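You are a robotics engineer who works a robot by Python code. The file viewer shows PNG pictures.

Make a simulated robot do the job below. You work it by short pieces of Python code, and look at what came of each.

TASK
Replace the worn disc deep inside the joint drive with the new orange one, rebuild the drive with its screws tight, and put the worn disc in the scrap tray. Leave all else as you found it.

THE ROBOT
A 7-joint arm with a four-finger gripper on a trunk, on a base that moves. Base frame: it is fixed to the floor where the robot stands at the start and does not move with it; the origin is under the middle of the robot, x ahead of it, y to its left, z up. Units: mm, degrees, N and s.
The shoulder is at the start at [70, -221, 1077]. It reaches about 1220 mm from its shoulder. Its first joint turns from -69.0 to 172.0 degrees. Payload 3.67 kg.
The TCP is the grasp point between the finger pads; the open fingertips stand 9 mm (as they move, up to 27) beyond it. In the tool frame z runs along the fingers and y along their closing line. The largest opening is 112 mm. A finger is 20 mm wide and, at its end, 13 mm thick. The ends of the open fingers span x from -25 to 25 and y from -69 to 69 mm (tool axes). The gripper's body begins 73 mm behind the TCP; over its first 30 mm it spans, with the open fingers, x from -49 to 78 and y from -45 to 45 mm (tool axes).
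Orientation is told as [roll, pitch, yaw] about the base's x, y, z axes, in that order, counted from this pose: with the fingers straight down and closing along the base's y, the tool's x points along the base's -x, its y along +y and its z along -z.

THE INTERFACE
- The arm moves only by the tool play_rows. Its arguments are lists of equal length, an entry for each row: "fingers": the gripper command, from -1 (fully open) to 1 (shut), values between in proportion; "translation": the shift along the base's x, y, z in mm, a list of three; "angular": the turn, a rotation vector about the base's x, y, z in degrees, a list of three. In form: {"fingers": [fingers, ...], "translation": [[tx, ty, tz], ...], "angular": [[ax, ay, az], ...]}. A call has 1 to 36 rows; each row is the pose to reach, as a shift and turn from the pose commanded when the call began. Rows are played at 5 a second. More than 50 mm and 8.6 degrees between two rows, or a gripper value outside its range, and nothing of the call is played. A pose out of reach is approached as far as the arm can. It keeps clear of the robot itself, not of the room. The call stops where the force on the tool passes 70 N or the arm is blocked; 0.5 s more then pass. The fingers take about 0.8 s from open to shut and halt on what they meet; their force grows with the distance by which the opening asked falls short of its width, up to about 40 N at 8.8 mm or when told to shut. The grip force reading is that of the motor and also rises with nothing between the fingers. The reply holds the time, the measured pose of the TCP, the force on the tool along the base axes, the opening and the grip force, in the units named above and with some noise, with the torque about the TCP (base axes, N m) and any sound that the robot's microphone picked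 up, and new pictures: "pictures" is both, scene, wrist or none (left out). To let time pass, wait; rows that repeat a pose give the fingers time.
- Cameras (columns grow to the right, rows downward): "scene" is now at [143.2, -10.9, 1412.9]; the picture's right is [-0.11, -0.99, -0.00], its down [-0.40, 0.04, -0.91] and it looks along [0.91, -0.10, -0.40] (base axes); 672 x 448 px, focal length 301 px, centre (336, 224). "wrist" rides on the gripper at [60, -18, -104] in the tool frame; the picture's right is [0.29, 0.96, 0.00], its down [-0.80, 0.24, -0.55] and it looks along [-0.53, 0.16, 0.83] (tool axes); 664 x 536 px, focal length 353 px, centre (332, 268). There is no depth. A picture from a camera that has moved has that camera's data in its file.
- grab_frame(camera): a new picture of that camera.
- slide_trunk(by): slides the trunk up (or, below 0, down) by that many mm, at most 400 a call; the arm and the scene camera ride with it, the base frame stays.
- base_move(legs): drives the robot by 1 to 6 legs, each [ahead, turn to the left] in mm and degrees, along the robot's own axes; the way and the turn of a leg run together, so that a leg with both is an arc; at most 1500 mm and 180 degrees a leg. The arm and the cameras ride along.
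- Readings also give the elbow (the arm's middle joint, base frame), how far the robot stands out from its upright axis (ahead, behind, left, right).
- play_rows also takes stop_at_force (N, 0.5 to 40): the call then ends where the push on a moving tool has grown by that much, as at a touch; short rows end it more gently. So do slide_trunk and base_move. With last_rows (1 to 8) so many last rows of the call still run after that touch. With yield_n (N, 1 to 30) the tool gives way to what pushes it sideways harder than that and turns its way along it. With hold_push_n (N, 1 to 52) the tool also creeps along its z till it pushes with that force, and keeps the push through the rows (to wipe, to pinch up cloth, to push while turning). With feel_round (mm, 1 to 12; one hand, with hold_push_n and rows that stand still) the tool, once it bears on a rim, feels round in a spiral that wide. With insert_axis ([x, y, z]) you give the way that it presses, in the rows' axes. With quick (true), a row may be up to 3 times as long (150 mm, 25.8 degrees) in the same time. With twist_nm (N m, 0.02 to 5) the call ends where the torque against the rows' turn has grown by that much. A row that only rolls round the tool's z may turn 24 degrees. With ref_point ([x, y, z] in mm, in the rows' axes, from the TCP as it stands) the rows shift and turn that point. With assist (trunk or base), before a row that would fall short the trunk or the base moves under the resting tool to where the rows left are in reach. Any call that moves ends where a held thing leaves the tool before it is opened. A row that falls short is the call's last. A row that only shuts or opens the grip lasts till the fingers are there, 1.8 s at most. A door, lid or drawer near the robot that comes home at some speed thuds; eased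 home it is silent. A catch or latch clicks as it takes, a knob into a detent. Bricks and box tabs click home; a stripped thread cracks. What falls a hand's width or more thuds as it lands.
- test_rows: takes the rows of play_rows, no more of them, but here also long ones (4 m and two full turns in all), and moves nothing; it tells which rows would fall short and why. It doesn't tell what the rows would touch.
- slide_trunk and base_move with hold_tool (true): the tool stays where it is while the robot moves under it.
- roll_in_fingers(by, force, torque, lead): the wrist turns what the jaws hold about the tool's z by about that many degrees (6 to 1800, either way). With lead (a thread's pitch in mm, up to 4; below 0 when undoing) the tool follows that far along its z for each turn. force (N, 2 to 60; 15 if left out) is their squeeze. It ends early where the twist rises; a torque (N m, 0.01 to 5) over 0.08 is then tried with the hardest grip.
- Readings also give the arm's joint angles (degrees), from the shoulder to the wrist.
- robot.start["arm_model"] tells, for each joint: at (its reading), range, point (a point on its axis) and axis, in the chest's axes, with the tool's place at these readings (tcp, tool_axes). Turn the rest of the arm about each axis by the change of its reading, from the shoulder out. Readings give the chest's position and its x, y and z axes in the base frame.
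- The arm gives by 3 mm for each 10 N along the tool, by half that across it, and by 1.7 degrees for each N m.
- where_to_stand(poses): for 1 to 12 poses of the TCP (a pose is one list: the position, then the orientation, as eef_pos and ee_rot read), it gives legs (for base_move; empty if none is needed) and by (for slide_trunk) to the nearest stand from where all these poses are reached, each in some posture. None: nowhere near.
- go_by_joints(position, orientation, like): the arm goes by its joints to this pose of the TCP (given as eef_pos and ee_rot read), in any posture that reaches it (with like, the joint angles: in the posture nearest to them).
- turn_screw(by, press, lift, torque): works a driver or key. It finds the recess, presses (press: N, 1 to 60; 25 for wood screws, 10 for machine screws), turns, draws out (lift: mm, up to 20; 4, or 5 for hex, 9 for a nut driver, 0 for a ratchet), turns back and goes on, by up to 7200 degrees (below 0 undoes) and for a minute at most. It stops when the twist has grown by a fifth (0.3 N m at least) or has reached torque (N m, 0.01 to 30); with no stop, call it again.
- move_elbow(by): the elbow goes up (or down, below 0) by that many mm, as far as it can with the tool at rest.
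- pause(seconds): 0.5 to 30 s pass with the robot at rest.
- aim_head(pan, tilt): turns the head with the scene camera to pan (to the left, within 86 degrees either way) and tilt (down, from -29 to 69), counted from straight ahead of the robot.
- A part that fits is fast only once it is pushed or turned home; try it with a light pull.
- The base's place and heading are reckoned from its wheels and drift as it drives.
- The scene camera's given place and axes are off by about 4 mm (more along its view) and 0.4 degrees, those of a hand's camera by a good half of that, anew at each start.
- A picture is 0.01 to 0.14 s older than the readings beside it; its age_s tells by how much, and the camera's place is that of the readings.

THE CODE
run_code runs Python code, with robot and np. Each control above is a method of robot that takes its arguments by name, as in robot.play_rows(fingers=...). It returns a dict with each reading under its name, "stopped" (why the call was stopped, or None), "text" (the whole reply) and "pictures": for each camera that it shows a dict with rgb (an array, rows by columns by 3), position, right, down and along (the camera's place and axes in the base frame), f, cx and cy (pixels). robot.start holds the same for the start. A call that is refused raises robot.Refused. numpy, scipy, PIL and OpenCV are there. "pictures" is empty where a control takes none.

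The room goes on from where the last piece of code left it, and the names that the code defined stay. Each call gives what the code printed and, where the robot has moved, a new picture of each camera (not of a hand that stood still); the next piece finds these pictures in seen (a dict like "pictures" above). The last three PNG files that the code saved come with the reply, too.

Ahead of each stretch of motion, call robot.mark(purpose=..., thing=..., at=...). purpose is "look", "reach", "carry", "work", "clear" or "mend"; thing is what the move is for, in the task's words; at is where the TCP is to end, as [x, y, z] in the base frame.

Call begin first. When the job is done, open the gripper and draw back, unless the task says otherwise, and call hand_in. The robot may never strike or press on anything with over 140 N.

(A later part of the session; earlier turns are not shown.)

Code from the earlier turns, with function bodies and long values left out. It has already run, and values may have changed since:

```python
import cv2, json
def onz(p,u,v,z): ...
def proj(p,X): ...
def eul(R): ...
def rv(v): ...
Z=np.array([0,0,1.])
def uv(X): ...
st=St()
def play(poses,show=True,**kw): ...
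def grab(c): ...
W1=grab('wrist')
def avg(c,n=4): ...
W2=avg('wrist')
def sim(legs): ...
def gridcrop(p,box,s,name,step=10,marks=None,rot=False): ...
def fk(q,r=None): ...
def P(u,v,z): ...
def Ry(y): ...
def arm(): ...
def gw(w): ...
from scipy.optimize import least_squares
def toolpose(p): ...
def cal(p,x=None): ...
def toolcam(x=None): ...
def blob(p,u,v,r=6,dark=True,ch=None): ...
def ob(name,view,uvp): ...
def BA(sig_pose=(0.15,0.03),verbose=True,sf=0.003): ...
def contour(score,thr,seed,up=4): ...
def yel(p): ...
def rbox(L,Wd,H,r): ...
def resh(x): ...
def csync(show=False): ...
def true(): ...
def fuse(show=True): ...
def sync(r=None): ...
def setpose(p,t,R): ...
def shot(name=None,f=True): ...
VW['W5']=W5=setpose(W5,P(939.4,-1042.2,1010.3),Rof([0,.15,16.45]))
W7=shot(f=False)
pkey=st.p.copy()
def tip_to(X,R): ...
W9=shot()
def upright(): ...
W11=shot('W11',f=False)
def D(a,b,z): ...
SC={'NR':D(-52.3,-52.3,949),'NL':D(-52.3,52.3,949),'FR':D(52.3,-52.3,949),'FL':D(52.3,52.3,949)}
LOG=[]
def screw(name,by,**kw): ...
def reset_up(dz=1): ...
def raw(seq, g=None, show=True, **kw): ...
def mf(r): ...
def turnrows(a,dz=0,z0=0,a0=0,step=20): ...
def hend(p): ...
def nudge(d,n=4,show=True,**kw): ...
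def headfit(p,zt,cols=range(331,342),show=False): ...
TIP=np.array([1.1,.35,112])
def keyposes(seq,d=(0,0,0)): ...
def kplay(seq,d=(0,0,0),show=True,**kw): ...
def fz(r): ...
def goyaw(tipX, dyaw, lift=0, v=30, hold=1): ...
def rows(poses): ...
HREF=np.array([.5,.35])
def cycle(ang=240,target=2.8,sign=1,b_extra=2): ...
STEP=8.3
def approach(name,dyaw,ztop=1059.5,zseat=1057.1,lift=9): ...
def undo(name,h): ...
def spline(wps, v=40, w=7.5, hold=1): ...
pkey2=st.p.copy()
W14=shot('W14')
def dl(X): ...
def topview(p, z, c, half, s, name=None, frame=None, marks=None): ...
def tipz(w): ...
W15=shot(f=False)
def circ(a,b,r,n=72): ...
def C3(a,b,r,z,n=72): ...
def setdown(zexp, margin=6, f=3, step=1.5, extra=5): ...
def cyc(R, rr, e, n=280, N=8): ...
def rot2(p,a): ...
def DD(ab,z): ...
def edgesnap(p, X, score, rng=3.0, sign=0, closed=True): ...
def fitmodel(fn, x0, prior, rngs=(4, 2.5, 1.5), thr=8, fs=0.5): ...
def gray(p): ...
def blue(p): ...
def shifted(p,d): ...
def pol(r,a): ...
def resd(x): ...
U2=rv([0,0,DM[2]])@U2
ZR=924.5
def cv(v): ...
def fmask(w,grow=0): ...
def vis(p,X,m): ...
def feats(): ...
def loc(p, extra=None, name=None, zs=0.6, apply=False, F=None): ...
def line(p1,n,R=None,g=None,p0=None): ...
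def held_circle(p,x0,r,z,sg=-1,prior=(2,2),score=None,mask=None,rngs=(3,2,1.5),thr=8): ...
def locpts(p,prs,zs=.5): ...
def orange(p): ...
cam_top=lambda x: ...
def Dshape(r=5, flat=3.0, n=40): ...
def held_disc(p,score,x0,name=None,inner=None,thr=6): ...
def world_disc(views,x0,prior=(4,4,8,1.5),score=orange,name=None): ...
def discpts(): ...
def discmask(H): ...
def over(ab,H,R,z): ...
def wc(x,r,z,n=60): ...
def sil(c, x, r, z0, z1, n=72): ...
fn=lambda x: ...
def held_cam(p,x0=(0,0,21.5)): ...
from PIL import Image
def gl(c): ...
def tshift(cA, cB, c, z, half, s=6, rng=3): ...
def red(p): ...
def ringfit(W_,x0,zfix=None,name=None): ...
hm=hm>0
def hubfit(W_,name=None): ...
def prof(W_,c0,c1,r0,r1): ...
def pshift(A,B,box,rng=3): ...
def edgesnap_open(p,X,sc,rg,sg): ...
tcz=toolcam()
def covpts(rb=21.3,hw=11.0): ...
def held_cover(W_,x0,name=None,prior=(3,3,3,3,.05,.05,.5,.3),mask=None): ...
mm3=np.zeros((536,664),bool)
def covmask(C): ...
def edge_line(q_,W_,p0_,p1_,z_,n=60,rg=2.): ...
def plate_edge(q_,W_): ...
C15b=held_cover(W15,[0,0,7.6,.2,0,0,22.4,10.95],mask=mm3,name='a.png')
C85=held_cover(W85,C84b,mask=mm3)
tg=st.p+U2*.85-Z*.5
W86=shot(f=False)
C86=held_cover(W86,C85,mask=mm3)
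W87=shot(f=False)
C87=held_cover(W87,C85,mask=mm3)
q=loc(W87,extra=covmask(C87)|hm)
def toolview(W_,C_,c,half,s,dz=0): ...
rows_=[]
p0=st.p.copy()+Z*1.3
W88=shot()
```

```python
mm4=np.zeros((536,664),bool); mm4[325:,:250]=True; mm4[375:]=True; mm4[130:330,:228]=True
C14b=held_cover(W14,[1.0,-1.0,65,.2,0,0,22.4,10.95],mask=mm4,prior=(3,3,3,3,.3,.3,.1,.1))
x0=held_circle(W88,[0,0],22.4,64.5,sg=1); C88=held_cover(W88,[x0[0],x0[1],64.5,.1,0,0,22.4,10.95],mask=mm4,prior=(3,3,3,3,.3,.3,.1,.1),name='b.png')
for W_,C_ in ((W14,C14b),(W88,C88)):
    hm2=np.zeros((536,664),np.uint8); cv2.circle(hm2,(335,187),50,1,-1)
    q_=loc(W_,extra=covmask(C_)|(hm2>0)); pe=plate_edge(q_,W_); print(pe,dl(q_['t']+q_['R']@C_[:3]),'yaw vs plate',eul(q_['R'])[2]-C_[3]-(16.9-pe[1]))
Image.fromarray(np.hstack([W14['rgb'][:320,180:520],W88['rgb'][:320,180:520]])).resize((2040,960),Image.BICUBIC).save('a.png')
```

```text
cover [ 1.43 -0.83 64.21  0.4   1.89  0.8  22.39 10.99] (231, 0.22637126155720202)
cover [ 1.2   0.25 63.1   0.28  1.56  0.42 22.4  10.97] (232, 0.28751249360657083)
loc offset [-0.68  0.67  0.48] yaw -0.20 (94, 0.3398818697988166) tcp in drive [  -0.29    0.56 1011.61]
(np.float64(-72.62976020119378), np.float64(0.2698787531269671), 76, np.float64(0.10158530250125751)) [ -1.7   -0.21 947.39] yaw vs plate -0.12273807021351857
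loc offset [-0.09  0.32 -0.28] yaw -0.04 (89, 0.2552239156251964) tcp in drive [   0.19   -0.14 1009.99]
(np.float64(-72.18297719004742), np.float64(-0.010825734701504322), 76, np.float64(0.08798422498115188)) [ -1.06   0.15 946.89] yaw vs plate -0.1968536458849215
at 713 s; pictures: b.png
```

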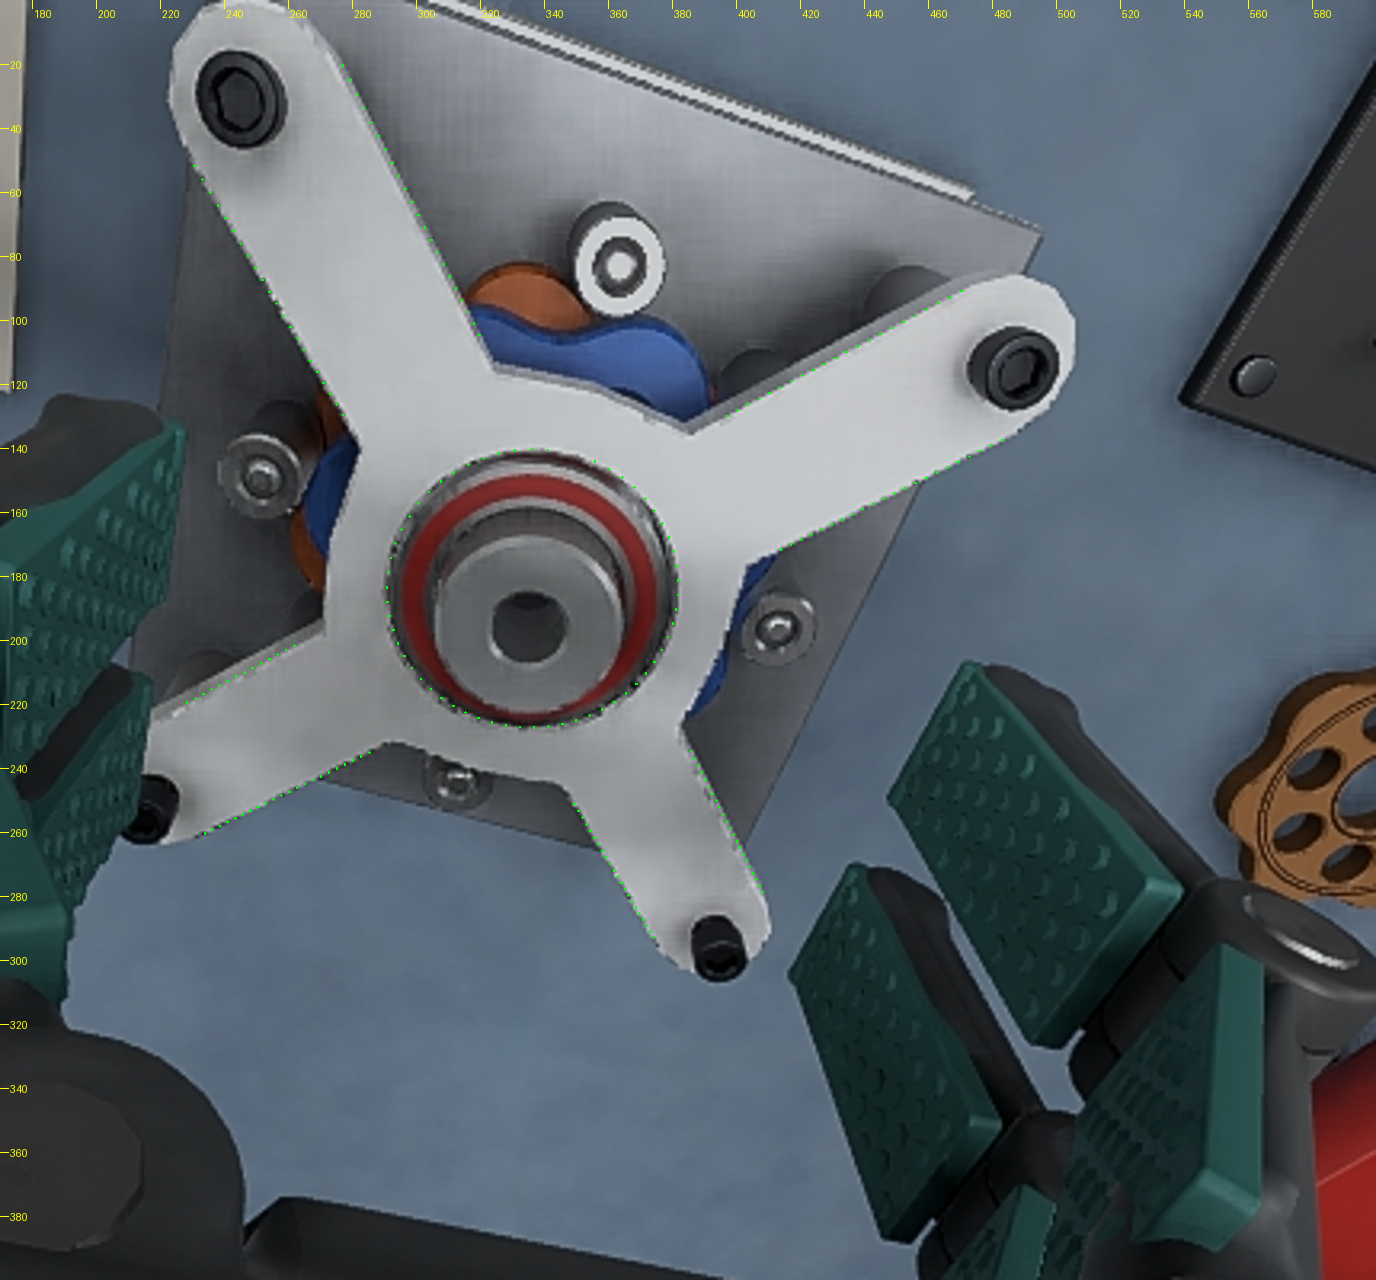

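```python
RK=Ry(17.0)
robot.mark(purpose='reach',thing='hex key',at=pkey2.tolist())
tg=np.r_[pkey2[:2],1005.]
r=play(spline([(P(815,-675,1065),None,gw(70)),(P(890,-760,1105),None,gw(50)),(P(925,-1000,1060),RK,gw(30)),(tg,RK,gw(30))],v=[35,42,45,30],hold=2))
arm()
W89=shot()
Image.fromarray(np.hstack([W5['rgb'][60:380,200:480],W89['rgb'][60:380,200:480]])).resize((1680,960),Image.BICUBIC).save('a.png')
```

```text
t 716.2 pos [1193.0, -732.7, 1004.0] rot [0.2, -0.2, 17.2] F [0.0, 0.3, -0.1] M [0.01, 0.01, -0.02] w 29.7 gf 0.0 stop None
    mean force: [-0.18, -0.12, -0.17] | joints allow a turn about the tool's z of: [160.0, -180.0]
q [115.5, 66.1, 52.7, 81.1, -77.6, -78.0, 9.6] elbow [  463.44 -1093.    1315.14] wrist [  933.76 -1043.72  1224.7 ] forearm-card 155 tcp uv [  933.95 -1042.99  1004.  ]
  innov [-0.19  1.36 -1.  ] [-1.71 -0.15 -1.04] [ 0.24 -0.13  0.23] -> est [  933.44 -1043.9   1004.24] [ 0.11 -0.11 17.13]
at 716 s; pictures: scene, wrist, a.png
```

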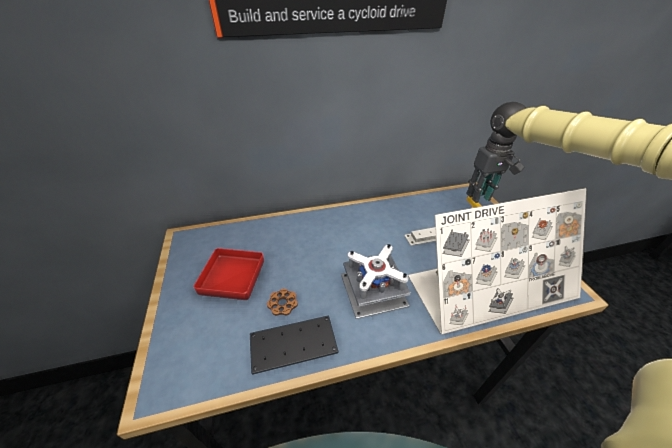

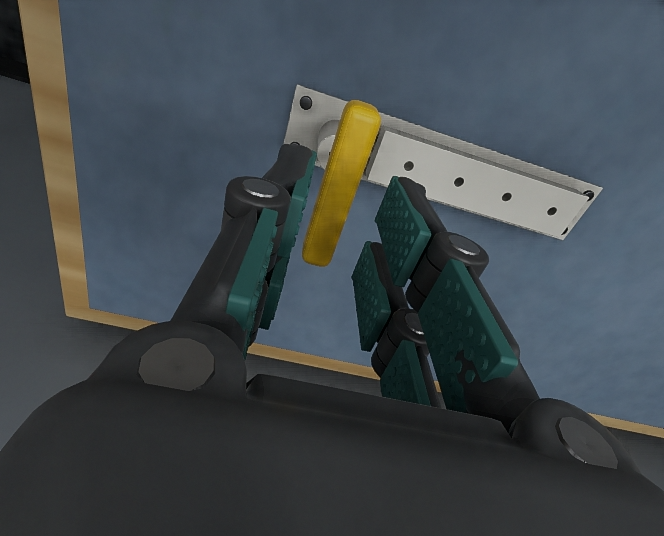

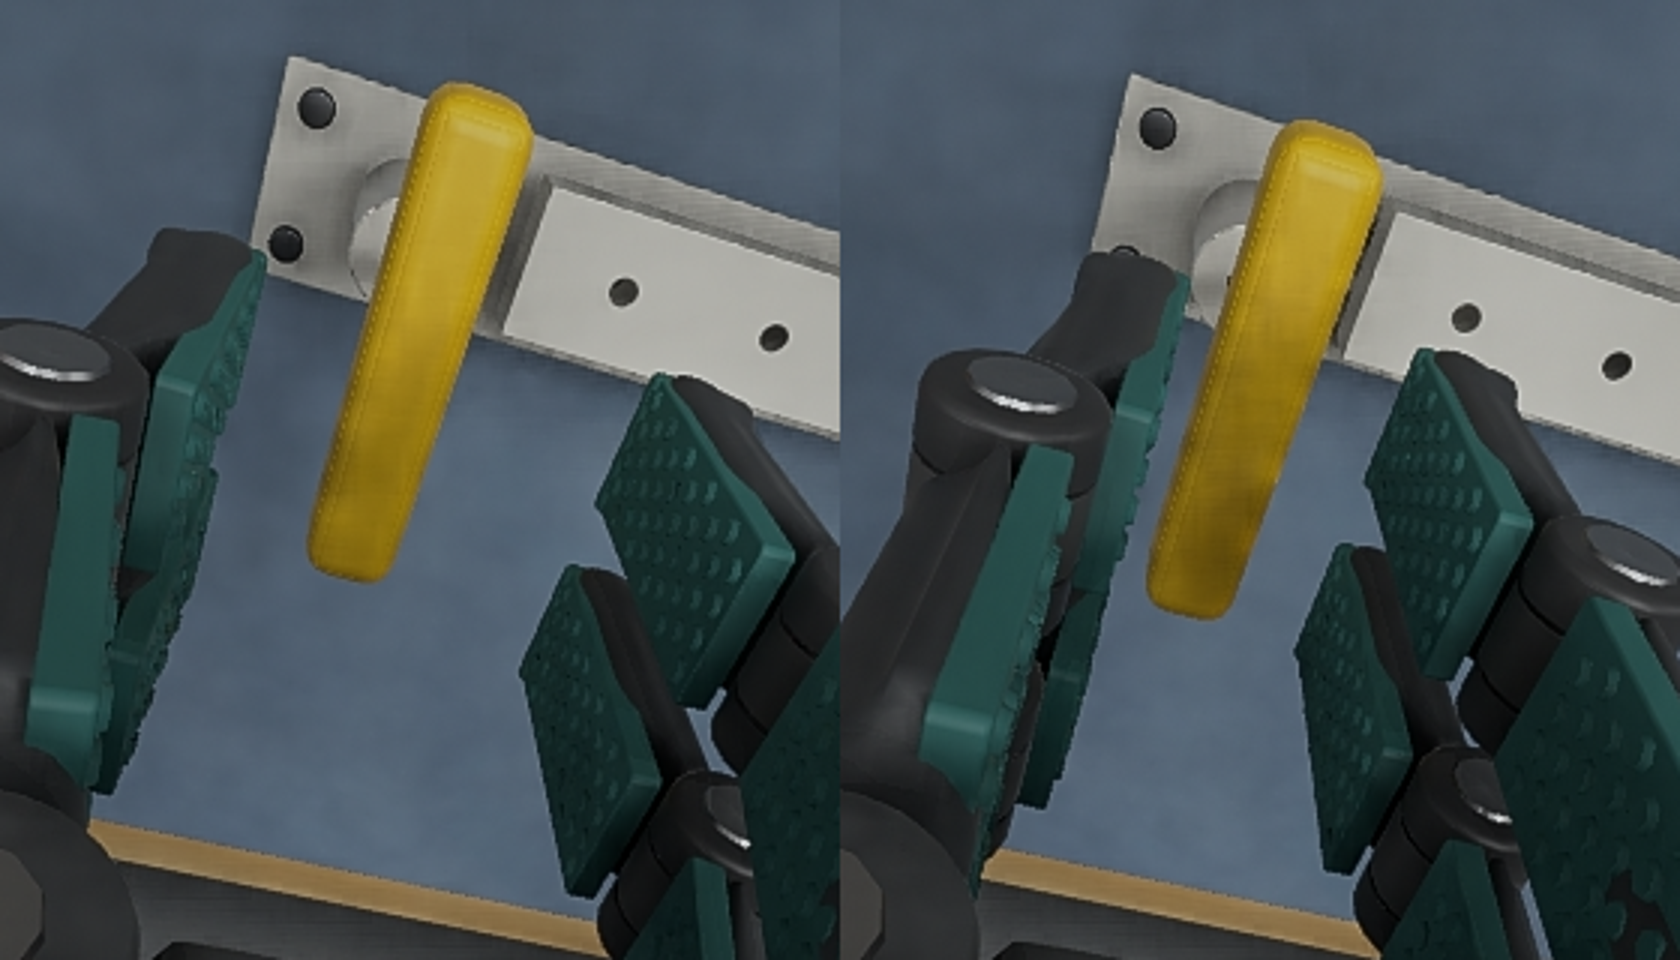

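```python
cA,cB=cal(W5),cal(W89)
for n_,c_,z_,h_ in [('near end',P(934-38,-1043,0),955,11),('far end',P(934+38,-1043,0),955,11),('hole',onz(cB,409,166,870),870,7),('screw',onz(cB,306,103,843),843,6)]:
    d_,m_,A_,B_=tshift(cA,cB,c_,z_,h_,rng=4); print(n_,d_,round(m_,2))
def handle(W_,z_=955):
    c_=cal(W_); y=yel(W_); m=(y>np.percentile(y,99.5)*.5).astype(np.uint8); cs_,_=cv2.findContours(m,cv2.RETR_EXTERNAL,cv2.CHAIN_APPROX_NONE); cs_=max(cs_,key=len)[:,0]+.5
    X=np.array([uv(onz(c_,a,b,z_)) for a,b in cs_]); rc=cv2.minAreaRect(X[:,:2].astype(np.float32)); return rc
print(handle(W5),handle(W89))
```

```text
near end [-4.   -0.22] 0.81
far end [-2.18  0.04] 0.78
hole [-2.06 -0.22] 0.99
screw [-1.9  -0.17] 0.98
((932.7913208007812, -1043.799072265625), (79.24903106689453, 15.731215476989746), 0.4716945290565491) ((930.5761108398438, -1043.8250732421875), (79.81481170654297, 16.020994186401367), 0.40315285325050354)
at 716 s; pictures: none, as the robot has not moved
```

```python
tg=P(931.9,-1043.6,951.0)
r=play(spline([(np.r_[tg[:2],975],RK,None),(tg,RK,gw(28))],v=[20,14],hold=1),stop_at_force=6,show=False); print(r['stopped'],r['contact_force'])
if not r['stopped']:
    r=play([(tg,RK,1.0)]*3)
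    W90=shot(f=False)
    for k_ in (7,8,9,12,13,90): print(k_,hend(globals()['W%d'%k_]))
    Image.fromarray(np.hstack([W7['rgb'][100:380,240:440],W90['rgb'][100:380,240:440]])).resize((1600,1120),Image.BICUBIC).save('a.png')
```

```text
None [-0.3, 0.3, -0.5]
t 720.2 pos [1191.9, -732.8, 949.9] rot [0.0, -0.1, 16.7] F [0.9, 0.6, -0.1] M [0.07, -0.06, 0.02] w 15.4 gf 39.6 stop None
    mean force: [0.48, 0.61, 0.41] | joints allow a turn about the tool's z of: [160.0, -180.0]
7 [341.76 133.35]
8 [341.89 133.3 ]
9 [341.84 133.22]
12 [343.51 133.71]
13 [350.76 134.16]
90 [344.45 134.02]
at 720 s; pictures: scene, wrist, a.png
```

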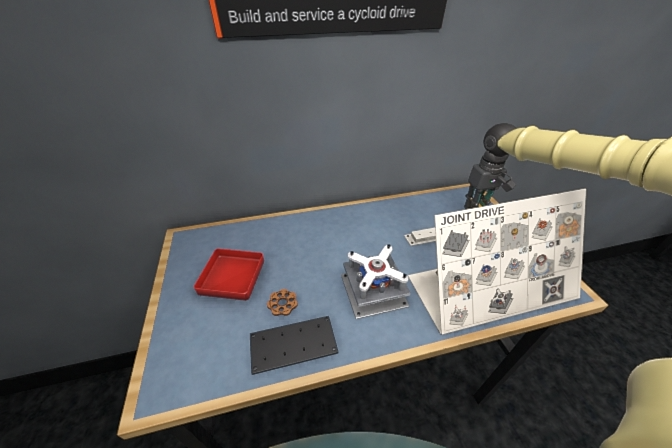

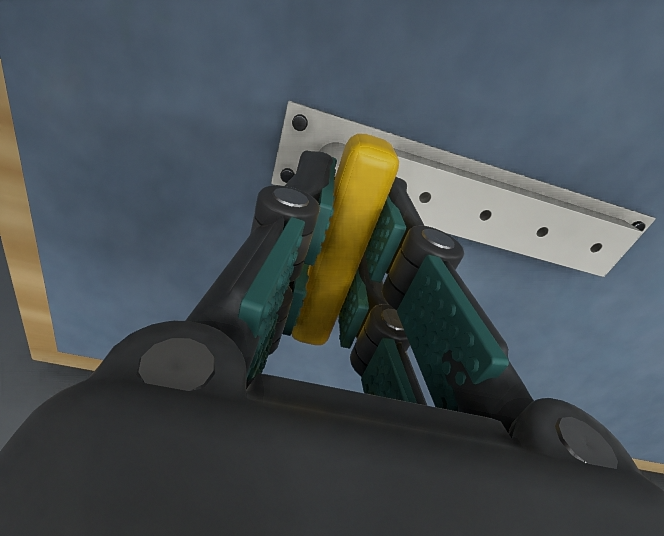

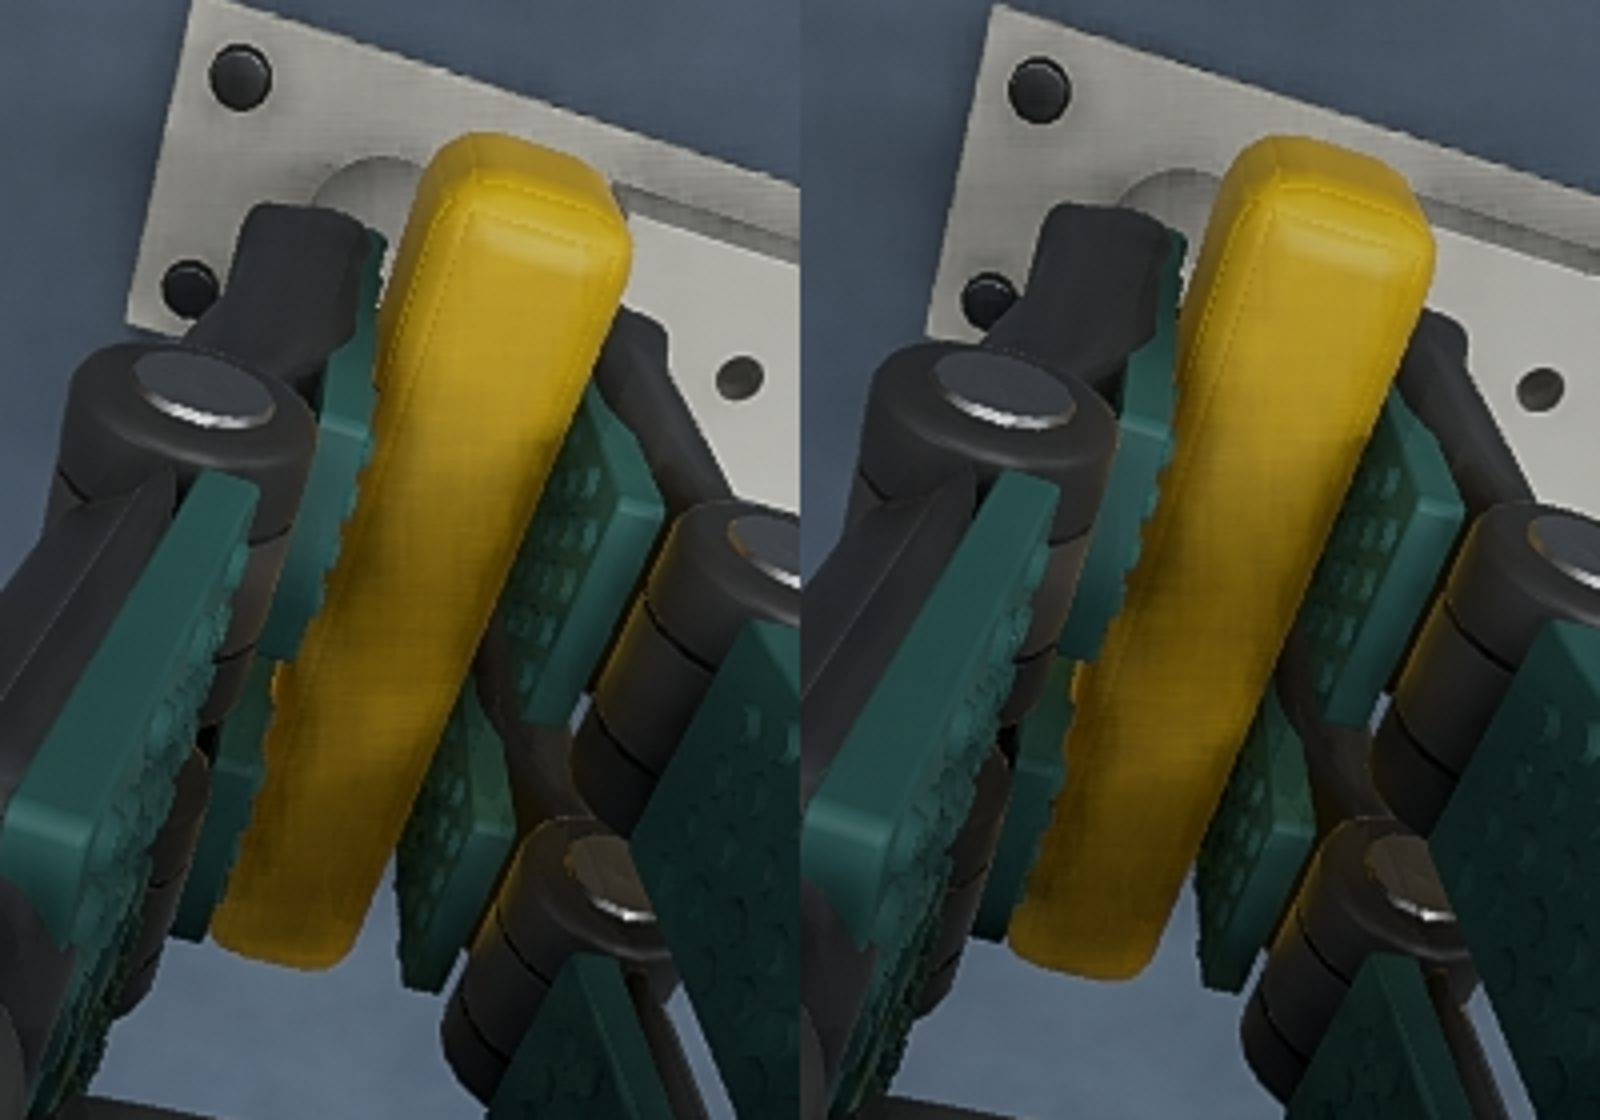

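```python
tc_=toolcam()
ft=[((300,122),108,(290,109,312,131)),((425,196),80,(416,186,434,202)),((486,214),80,(477,204,495,221)),((597,246),80,(588,236,606,253)),((637,224),108,(628,214,648,232))]
A_=[];
for a,z_,b_ in ft:
    s_=pshift(W7,W90,b_,rng=5); A_.append((onz(tc_,*a,z_),np.array(s_[:2]))); print(s_)
s=least_squares(lambda x:np.concatenate([proj(tc_,rv([0,0,x[3]])@X+x[:3])-proj(tc_,X)-d for X,d in A_]),np.zeros(4)); print('socket shift',s.x,np.abs(s.fun).max())
hf=[((370,134),8,(352,128,392,142)),((372,158),-9,(356,150,392,172)),((313,342),-8,(298,334,330,348))]
B_=[]
for a,z_,b_ in hf:
    s_=pshift(W7,W90,b_,rng=5); print(s_); B_.append((onz(tc_,*a,z_),np.array(s_[:2])))
dh=hend(W90)-hend(W7)
Xn,Xf=onz(tc_,363,133.3,8),onz(tc_,312,341.8,-7)
for k_ in (0,.5,1,1.5):
    s2=least_squares(lambda x:np.array([(proj(tc_,rv([0,-k_,0])@X+[x[0],0,x[1]])-proj(tc_,X))[1] for X in (Xf,Xn)])-dh,np.zeros(2)); print(k_,s2.x,'tip dx',s2.x[0]-112*np.radians(k_),'at socket top',s2.x[0]-66*np.radians(k_))
```

```text
(np.float64(-0.25), np.float64(3.25), 0.98)
(np.float64(0.25), np.float64(2.875), 1.0)
(np.float64(0.5), np.float64(2.5), 0.99)
(np.float64(1.125), np.float64(2.0), 1.0)
(np.float64(1.125), np.float64(1.75), 0.98)
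socket shift [-1.31  0.39 -1.24 -0.23] 0.15233002857050337
(np.float64(-2.125), np.float64(1.75), 0.63)
(np.float64(0.375), np.float64(0.375), 0.91)
(np.float64(-0.125), np.float64(2.875), 0.99)
0 [ 0.18 -1.57] tip dx 0.17863344297078695 at socket top 0.17863344297078695
0.5 [ 0.08 -1.23] tip dx -0.8950450234806144 at socket top -0.49361929552191863
1 [-0.01 -0.9 ] tip dx -1.9636624237793414 at socket top -1.1608109678619498
1.5 [-0.1  -0.57] tip dx -3.027211807323298 at socket top -1.8229346234472106
at 720 s; pictures: none, as the robot has not moved
```

```python
TIP=np.array([0.0,0.45,110.8]); HREF=np.array([-0.6,0.45]); HE0=hend(W90); pkey3=st.p.copy()
print(LOG)
Image.fromarray(W1['rgb']).resize((1660,1340),Image.BICUBIC).save('a.png'); Image.fromarray(W2['rgb']).resize((1660,1340),Image.BICUBIC).save('b.png')
```

```text
[('NR', -293.0, array([ 719.52, -706.73,  955.17]))]
at 720 s; pictures: a.png, b.png
```

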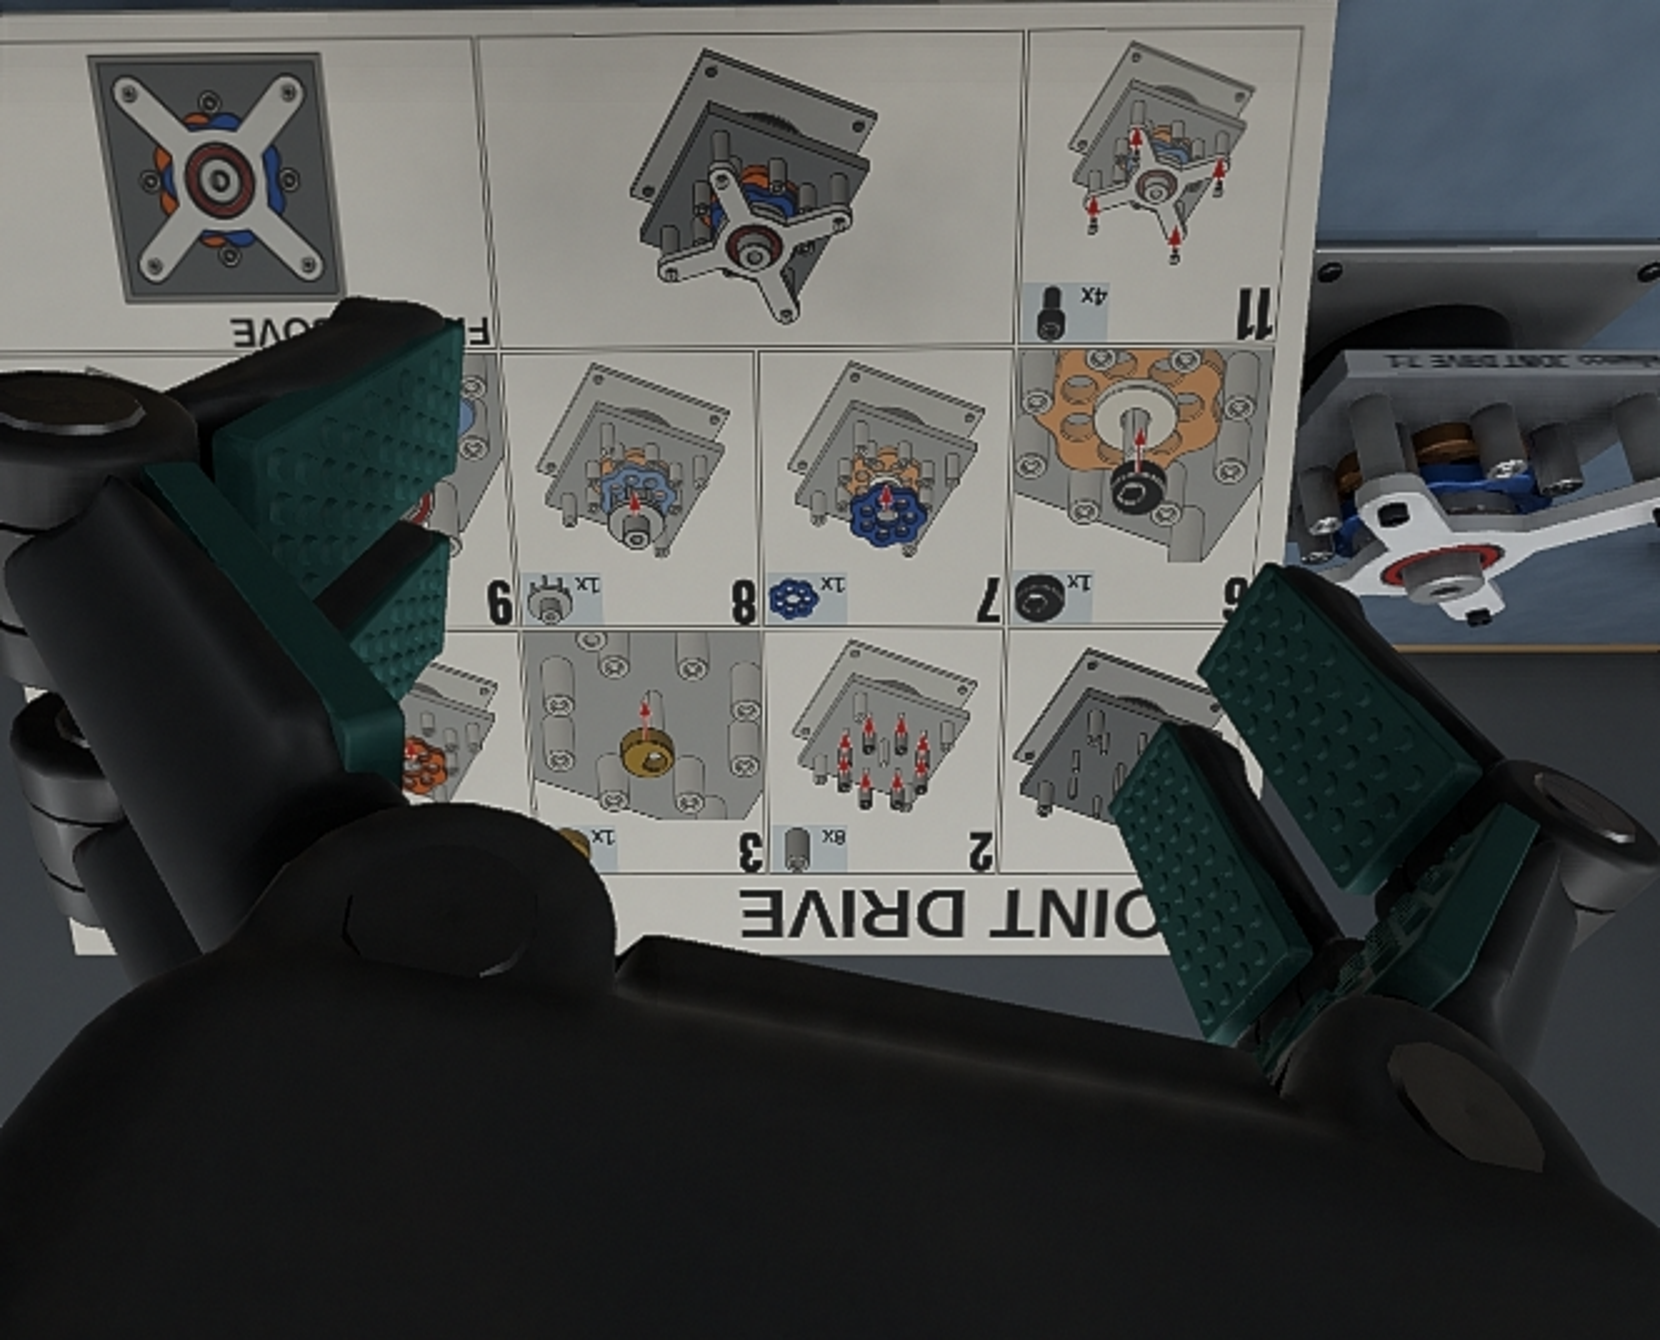

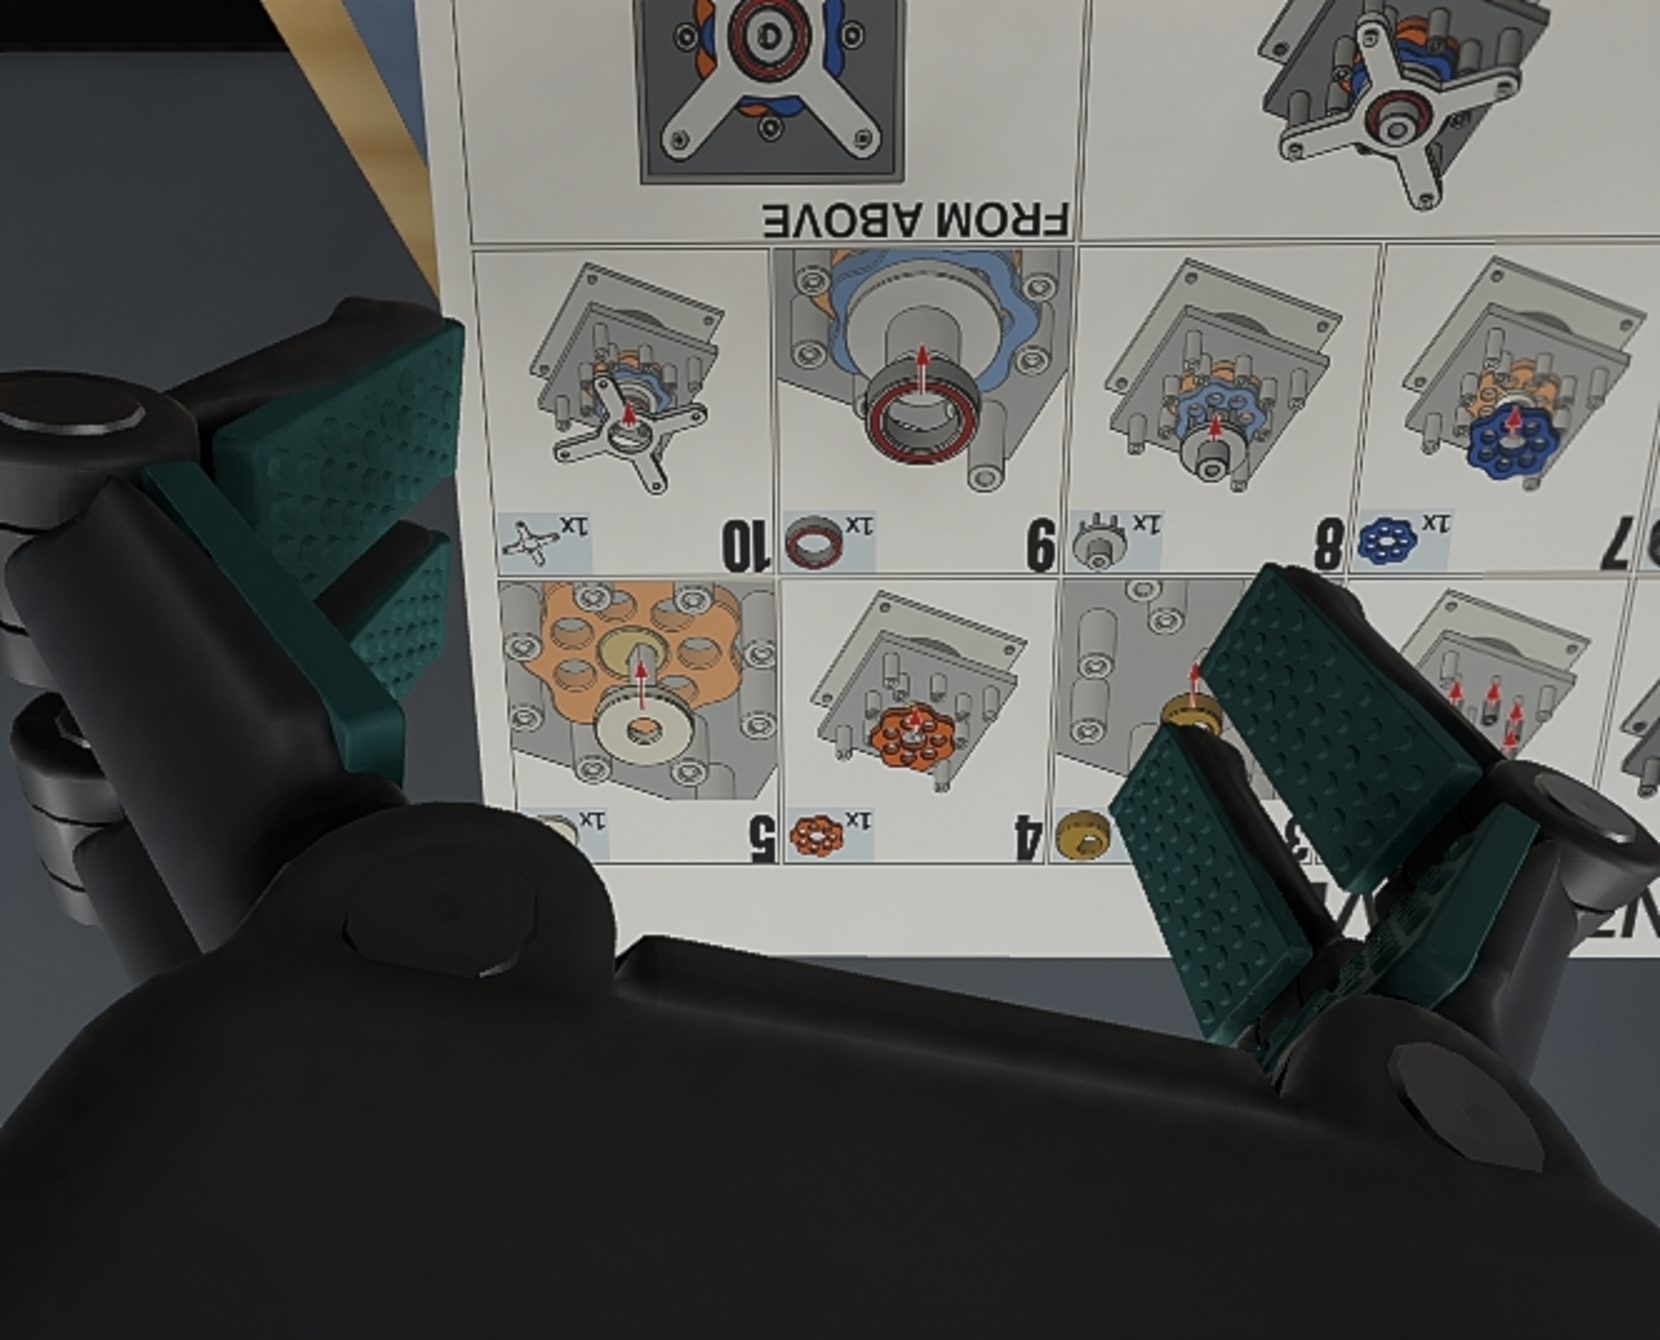

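```python
p0=st.p.copy()
Yf=180.
tipX=SC['FR']+Z*(1063.6+5-112-949); tg=tip_to(tipX,Ry(Yf))
robot.mark(purpose='carry',thing='hex key',at=tg.tolist())
ps=spline([(p0+Z*30,None,None),(p0+Z*64,None,None),(P(925,-990,1065),Ry(50),None),(P(880,-800,1095),Ry(130),None),(P(830,-715,1088),Ry(172),None),(tg,Ry(Yf),None)],v=[18,20,35,35,30,14],w=8,hold=2)
print(len(ps)); t_=robot.test_rows(**rows(ps[:36])); print(t_['text'])
```

```text
34
every row is in reach
at 720 s; pictures: scene, wrist
```

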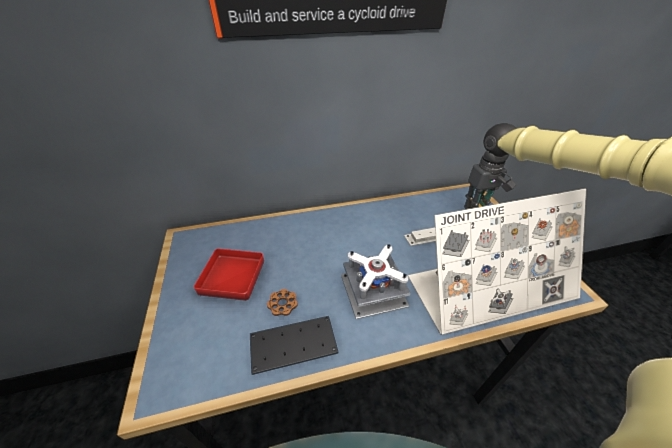

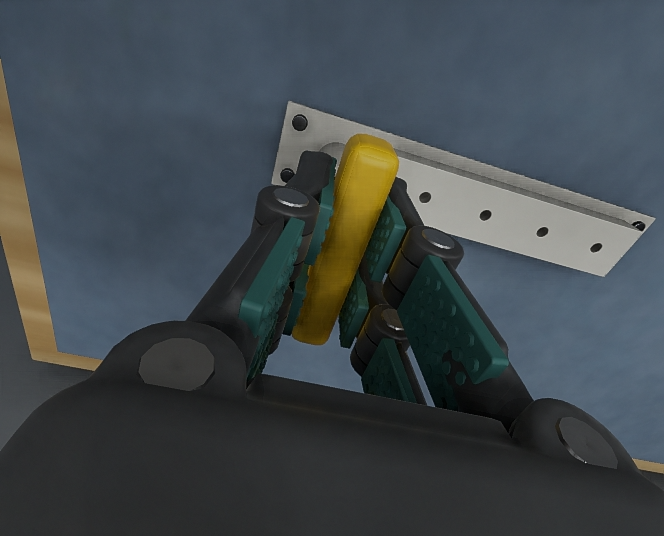

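```python
r=play(ps); arm()
W91=shot(); print(hend(W91)-HE0)
zt=st.p[2]-(1061.2-114.5)
try: h=headfit(W91,zt,range(331,341),show=True); print('head',h,HREF)
except Exception as e: print(e)
ims=[np.clip(W_['rgb'][115:185,305:375]*1.3,0,255).astype(np.uint8) for W_ in (W9,W11,W91)]
Image.fromarray(np.hstack(ims)).resize((1890,630),Image.BICUBIC).save('a.png')
```

```text
t 727.0 pos [991.9, -441.1, 1066.8] rot [-0.3, -0.1, 180.0] F [0.0, 0.5, 0.5] M [0.01, -0.01, 0.02] w 15.4 gf 39.8 stop None
    mean force: [-0.1, 0.19, -0.81] | joints allow a turn about the tool's z of: [360.0, -60.0]
q [117.4, 59.6, 62.9, 116.1, -79.0, -81.3, -110.9] elbow [  503.71 -1062.18  1353.37] wrist [ 822.82 -707.43 1289.03] forearm-card 198 tcp uv [ 824.54 -706.09 1066.8 ]
  innov [ 0.07 -0.47 -0.6 ] [ 0.92 -1.3   0.19] [ 0.27  0.03 -0.01] -> est [ 824.83 -706.25 1067.26] [ -0.15  -0.02 179.99]
[ 1.16 -0.18]
[[331.5  332.5  333.5  334.5  335.5  336.5  337.5  338.5  339.5  340.5 ]
 [153.   152.06 151.77 151.45 151.1  151.08 151.33 152.02 152.27 153.14]] [-0.19  0.01 -0.04  0.    0.15  0.18  0.11 -0.13 -0.01 -0.13]
head [-2.35  1.34] [-0.6   0.45]
at 727 s; pictures: scene, wrist, a.png
```

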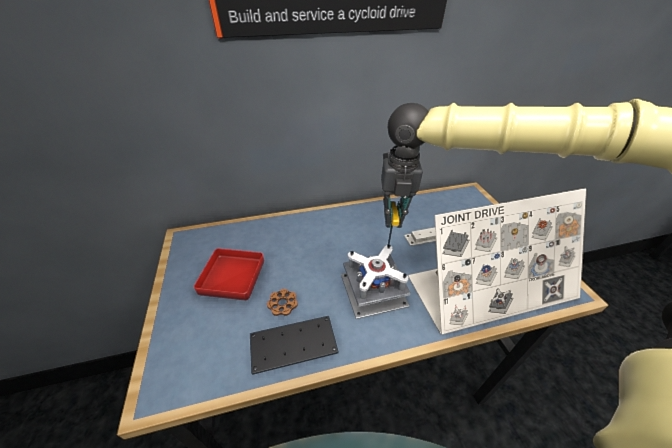

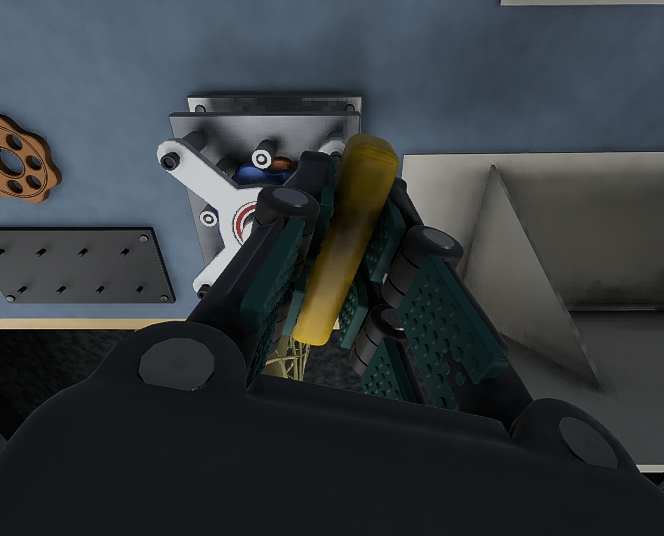

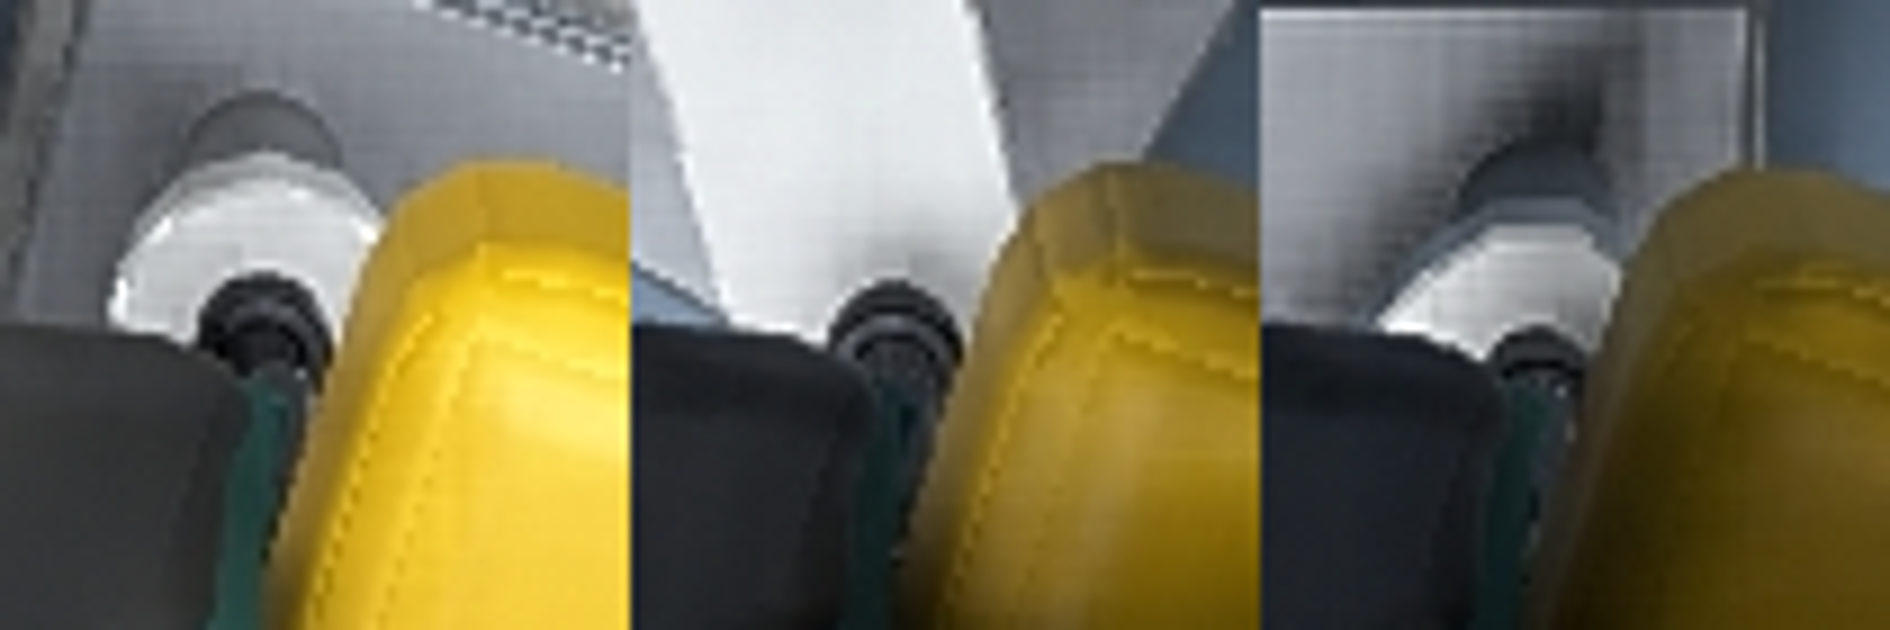

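```python
print([pshift(W90,W91,b_,rng=4) for b_ in ((352,128,392,142),(356,150,392,172),(298,334,330,348))])
c_=cal(W91)
mk=[]
for a in (45,135,225,315):
    mk.append(proj(c_,DD(circ(*pol(73.52,a),11,24),945))); mk.append(proj(c_,DD(circ(*pol(73.52,a),5,16),949)))
    mk.append(proj(c_,DD(rot2(np.c_[np.linspace(35,73,15),np.full(15,11)],a),945))); mk.append(proj(c_,DD(rot2(np.c_[np.linspace(35,73,15),np.full(15,-11)],a),945)))
mk+= [proj(c_,DD(circ(*pol(46,a),6.6,24),ZR)) for a in (0,90)]+[proj(c_,DD(np.c_[np.full(40,72),np.linspace(-72,72,40)],897))]
gridcrop(W91,(145,90,375,305),6,'a.png',10,marks=mk)
m_=fmask(15.4,1); m_[:, 330:]=True; m_[:150]=False
for nm,(a_,b_) in (('rF',(46,0)),('rL',(0,46))):
    X_=DD(np.array([a_,b_]),ZR)[0]; print(nm,proj(c_,X_))
```

```text
[(np.float64(-0.125), np.float64(-0.25), 0.3), (np.float64(1.25), np.float64(3.25), 0.27), (np.float64(0.0), np.float64(0.625), 0.8)]
rF [260.21 156.67]
rL [207.35 216.92]
at 727 s; pictures: a.png
```

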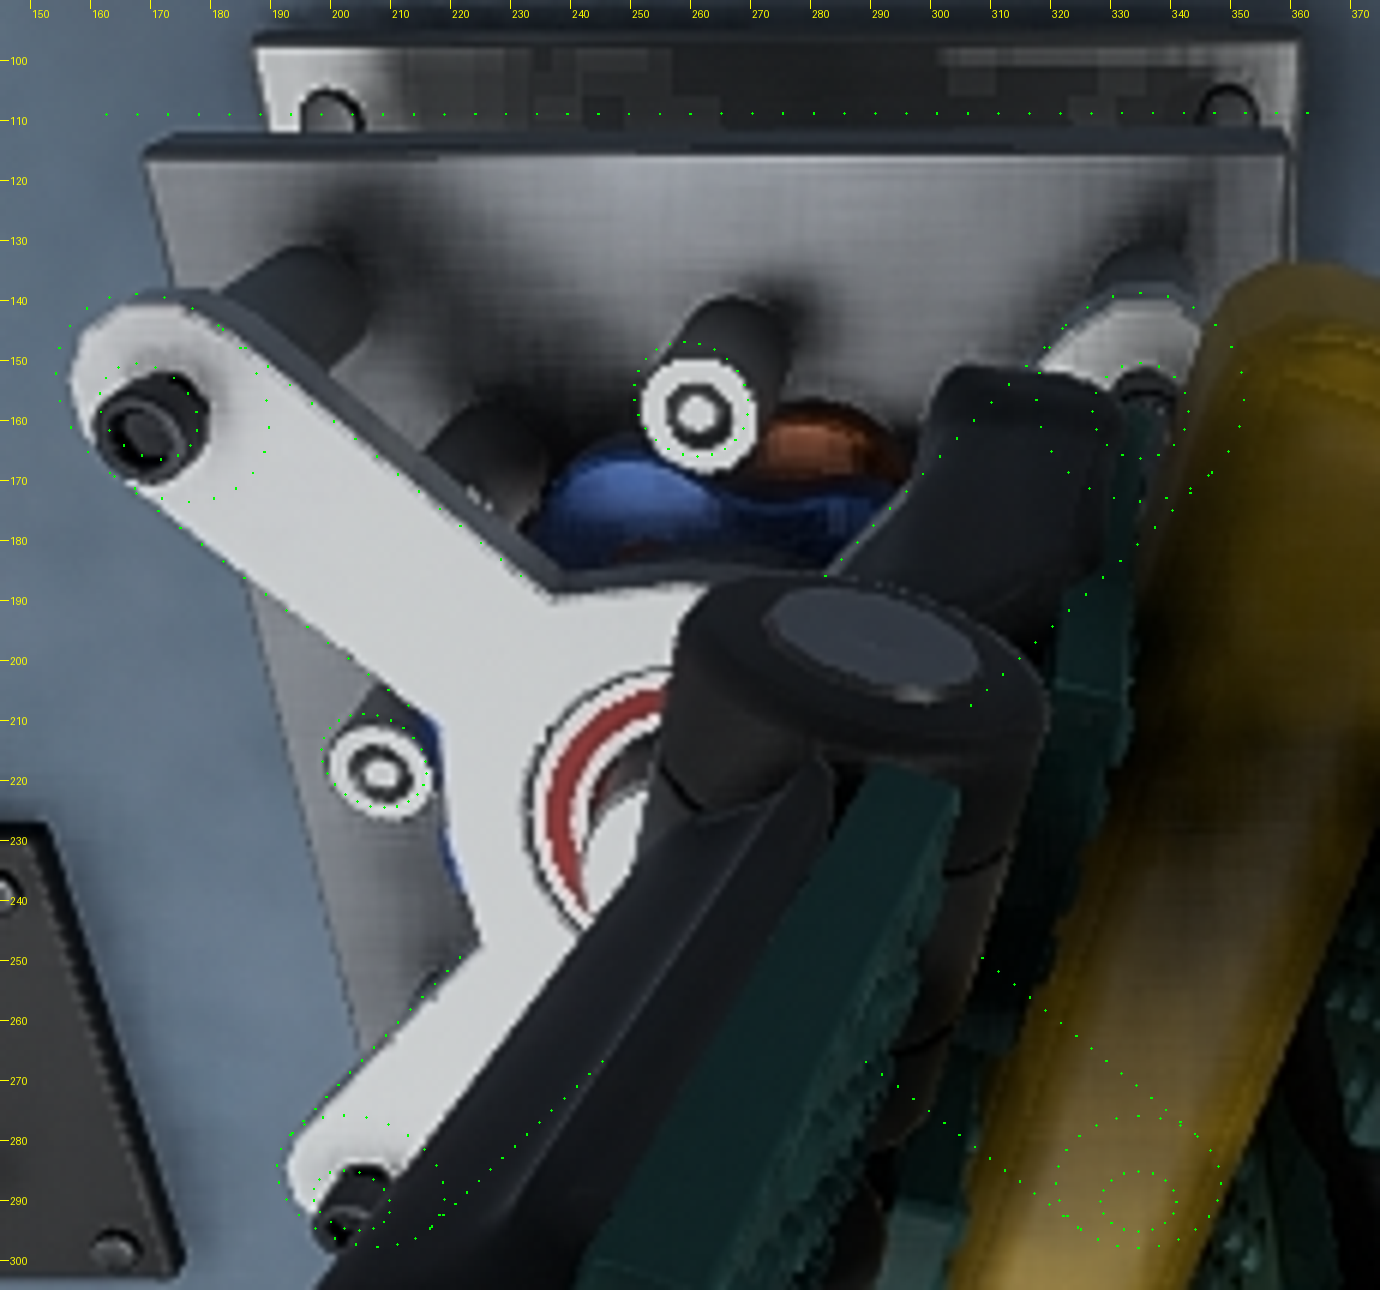

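```python
def enter(name,dxy,zs=1059.2):
    robot.mark(purpose='work',thing=name+' screw: tighten',at=np.r_[st.p[:2],1056].tolist())
    d=st.R@np.r_[dxy,0]; dz=zs-st.p[2]
    return kplay([(dz*.25,0),(dz*.5,0),(dz*.7,0),(dz*.85,-2),(dz,-6)]+[(dz,-6-7*i) for i in range(1,9)]+[(dz,-62)]*3,d)
r=enter('far right',[-1.6,.7])
W92=shot(f=False); print(hend(W92)-HE0)
gridcrop(np.clip(W92['rgb']*1.3,0,255).astype(np.uint8),(300,115,380,195),10,'a.png',10)
```

```text
t 730.3 cmd z 1059.20 yaw 118.0 z 1061.6 [-0.1, -0.2, 118.0] Ftool [ 0.68  0.65 -5.87] Mz 0.01 j7 -49.0   
[0.31 0.08]
at 730 s; pictures: scene, wrist, a.png
```

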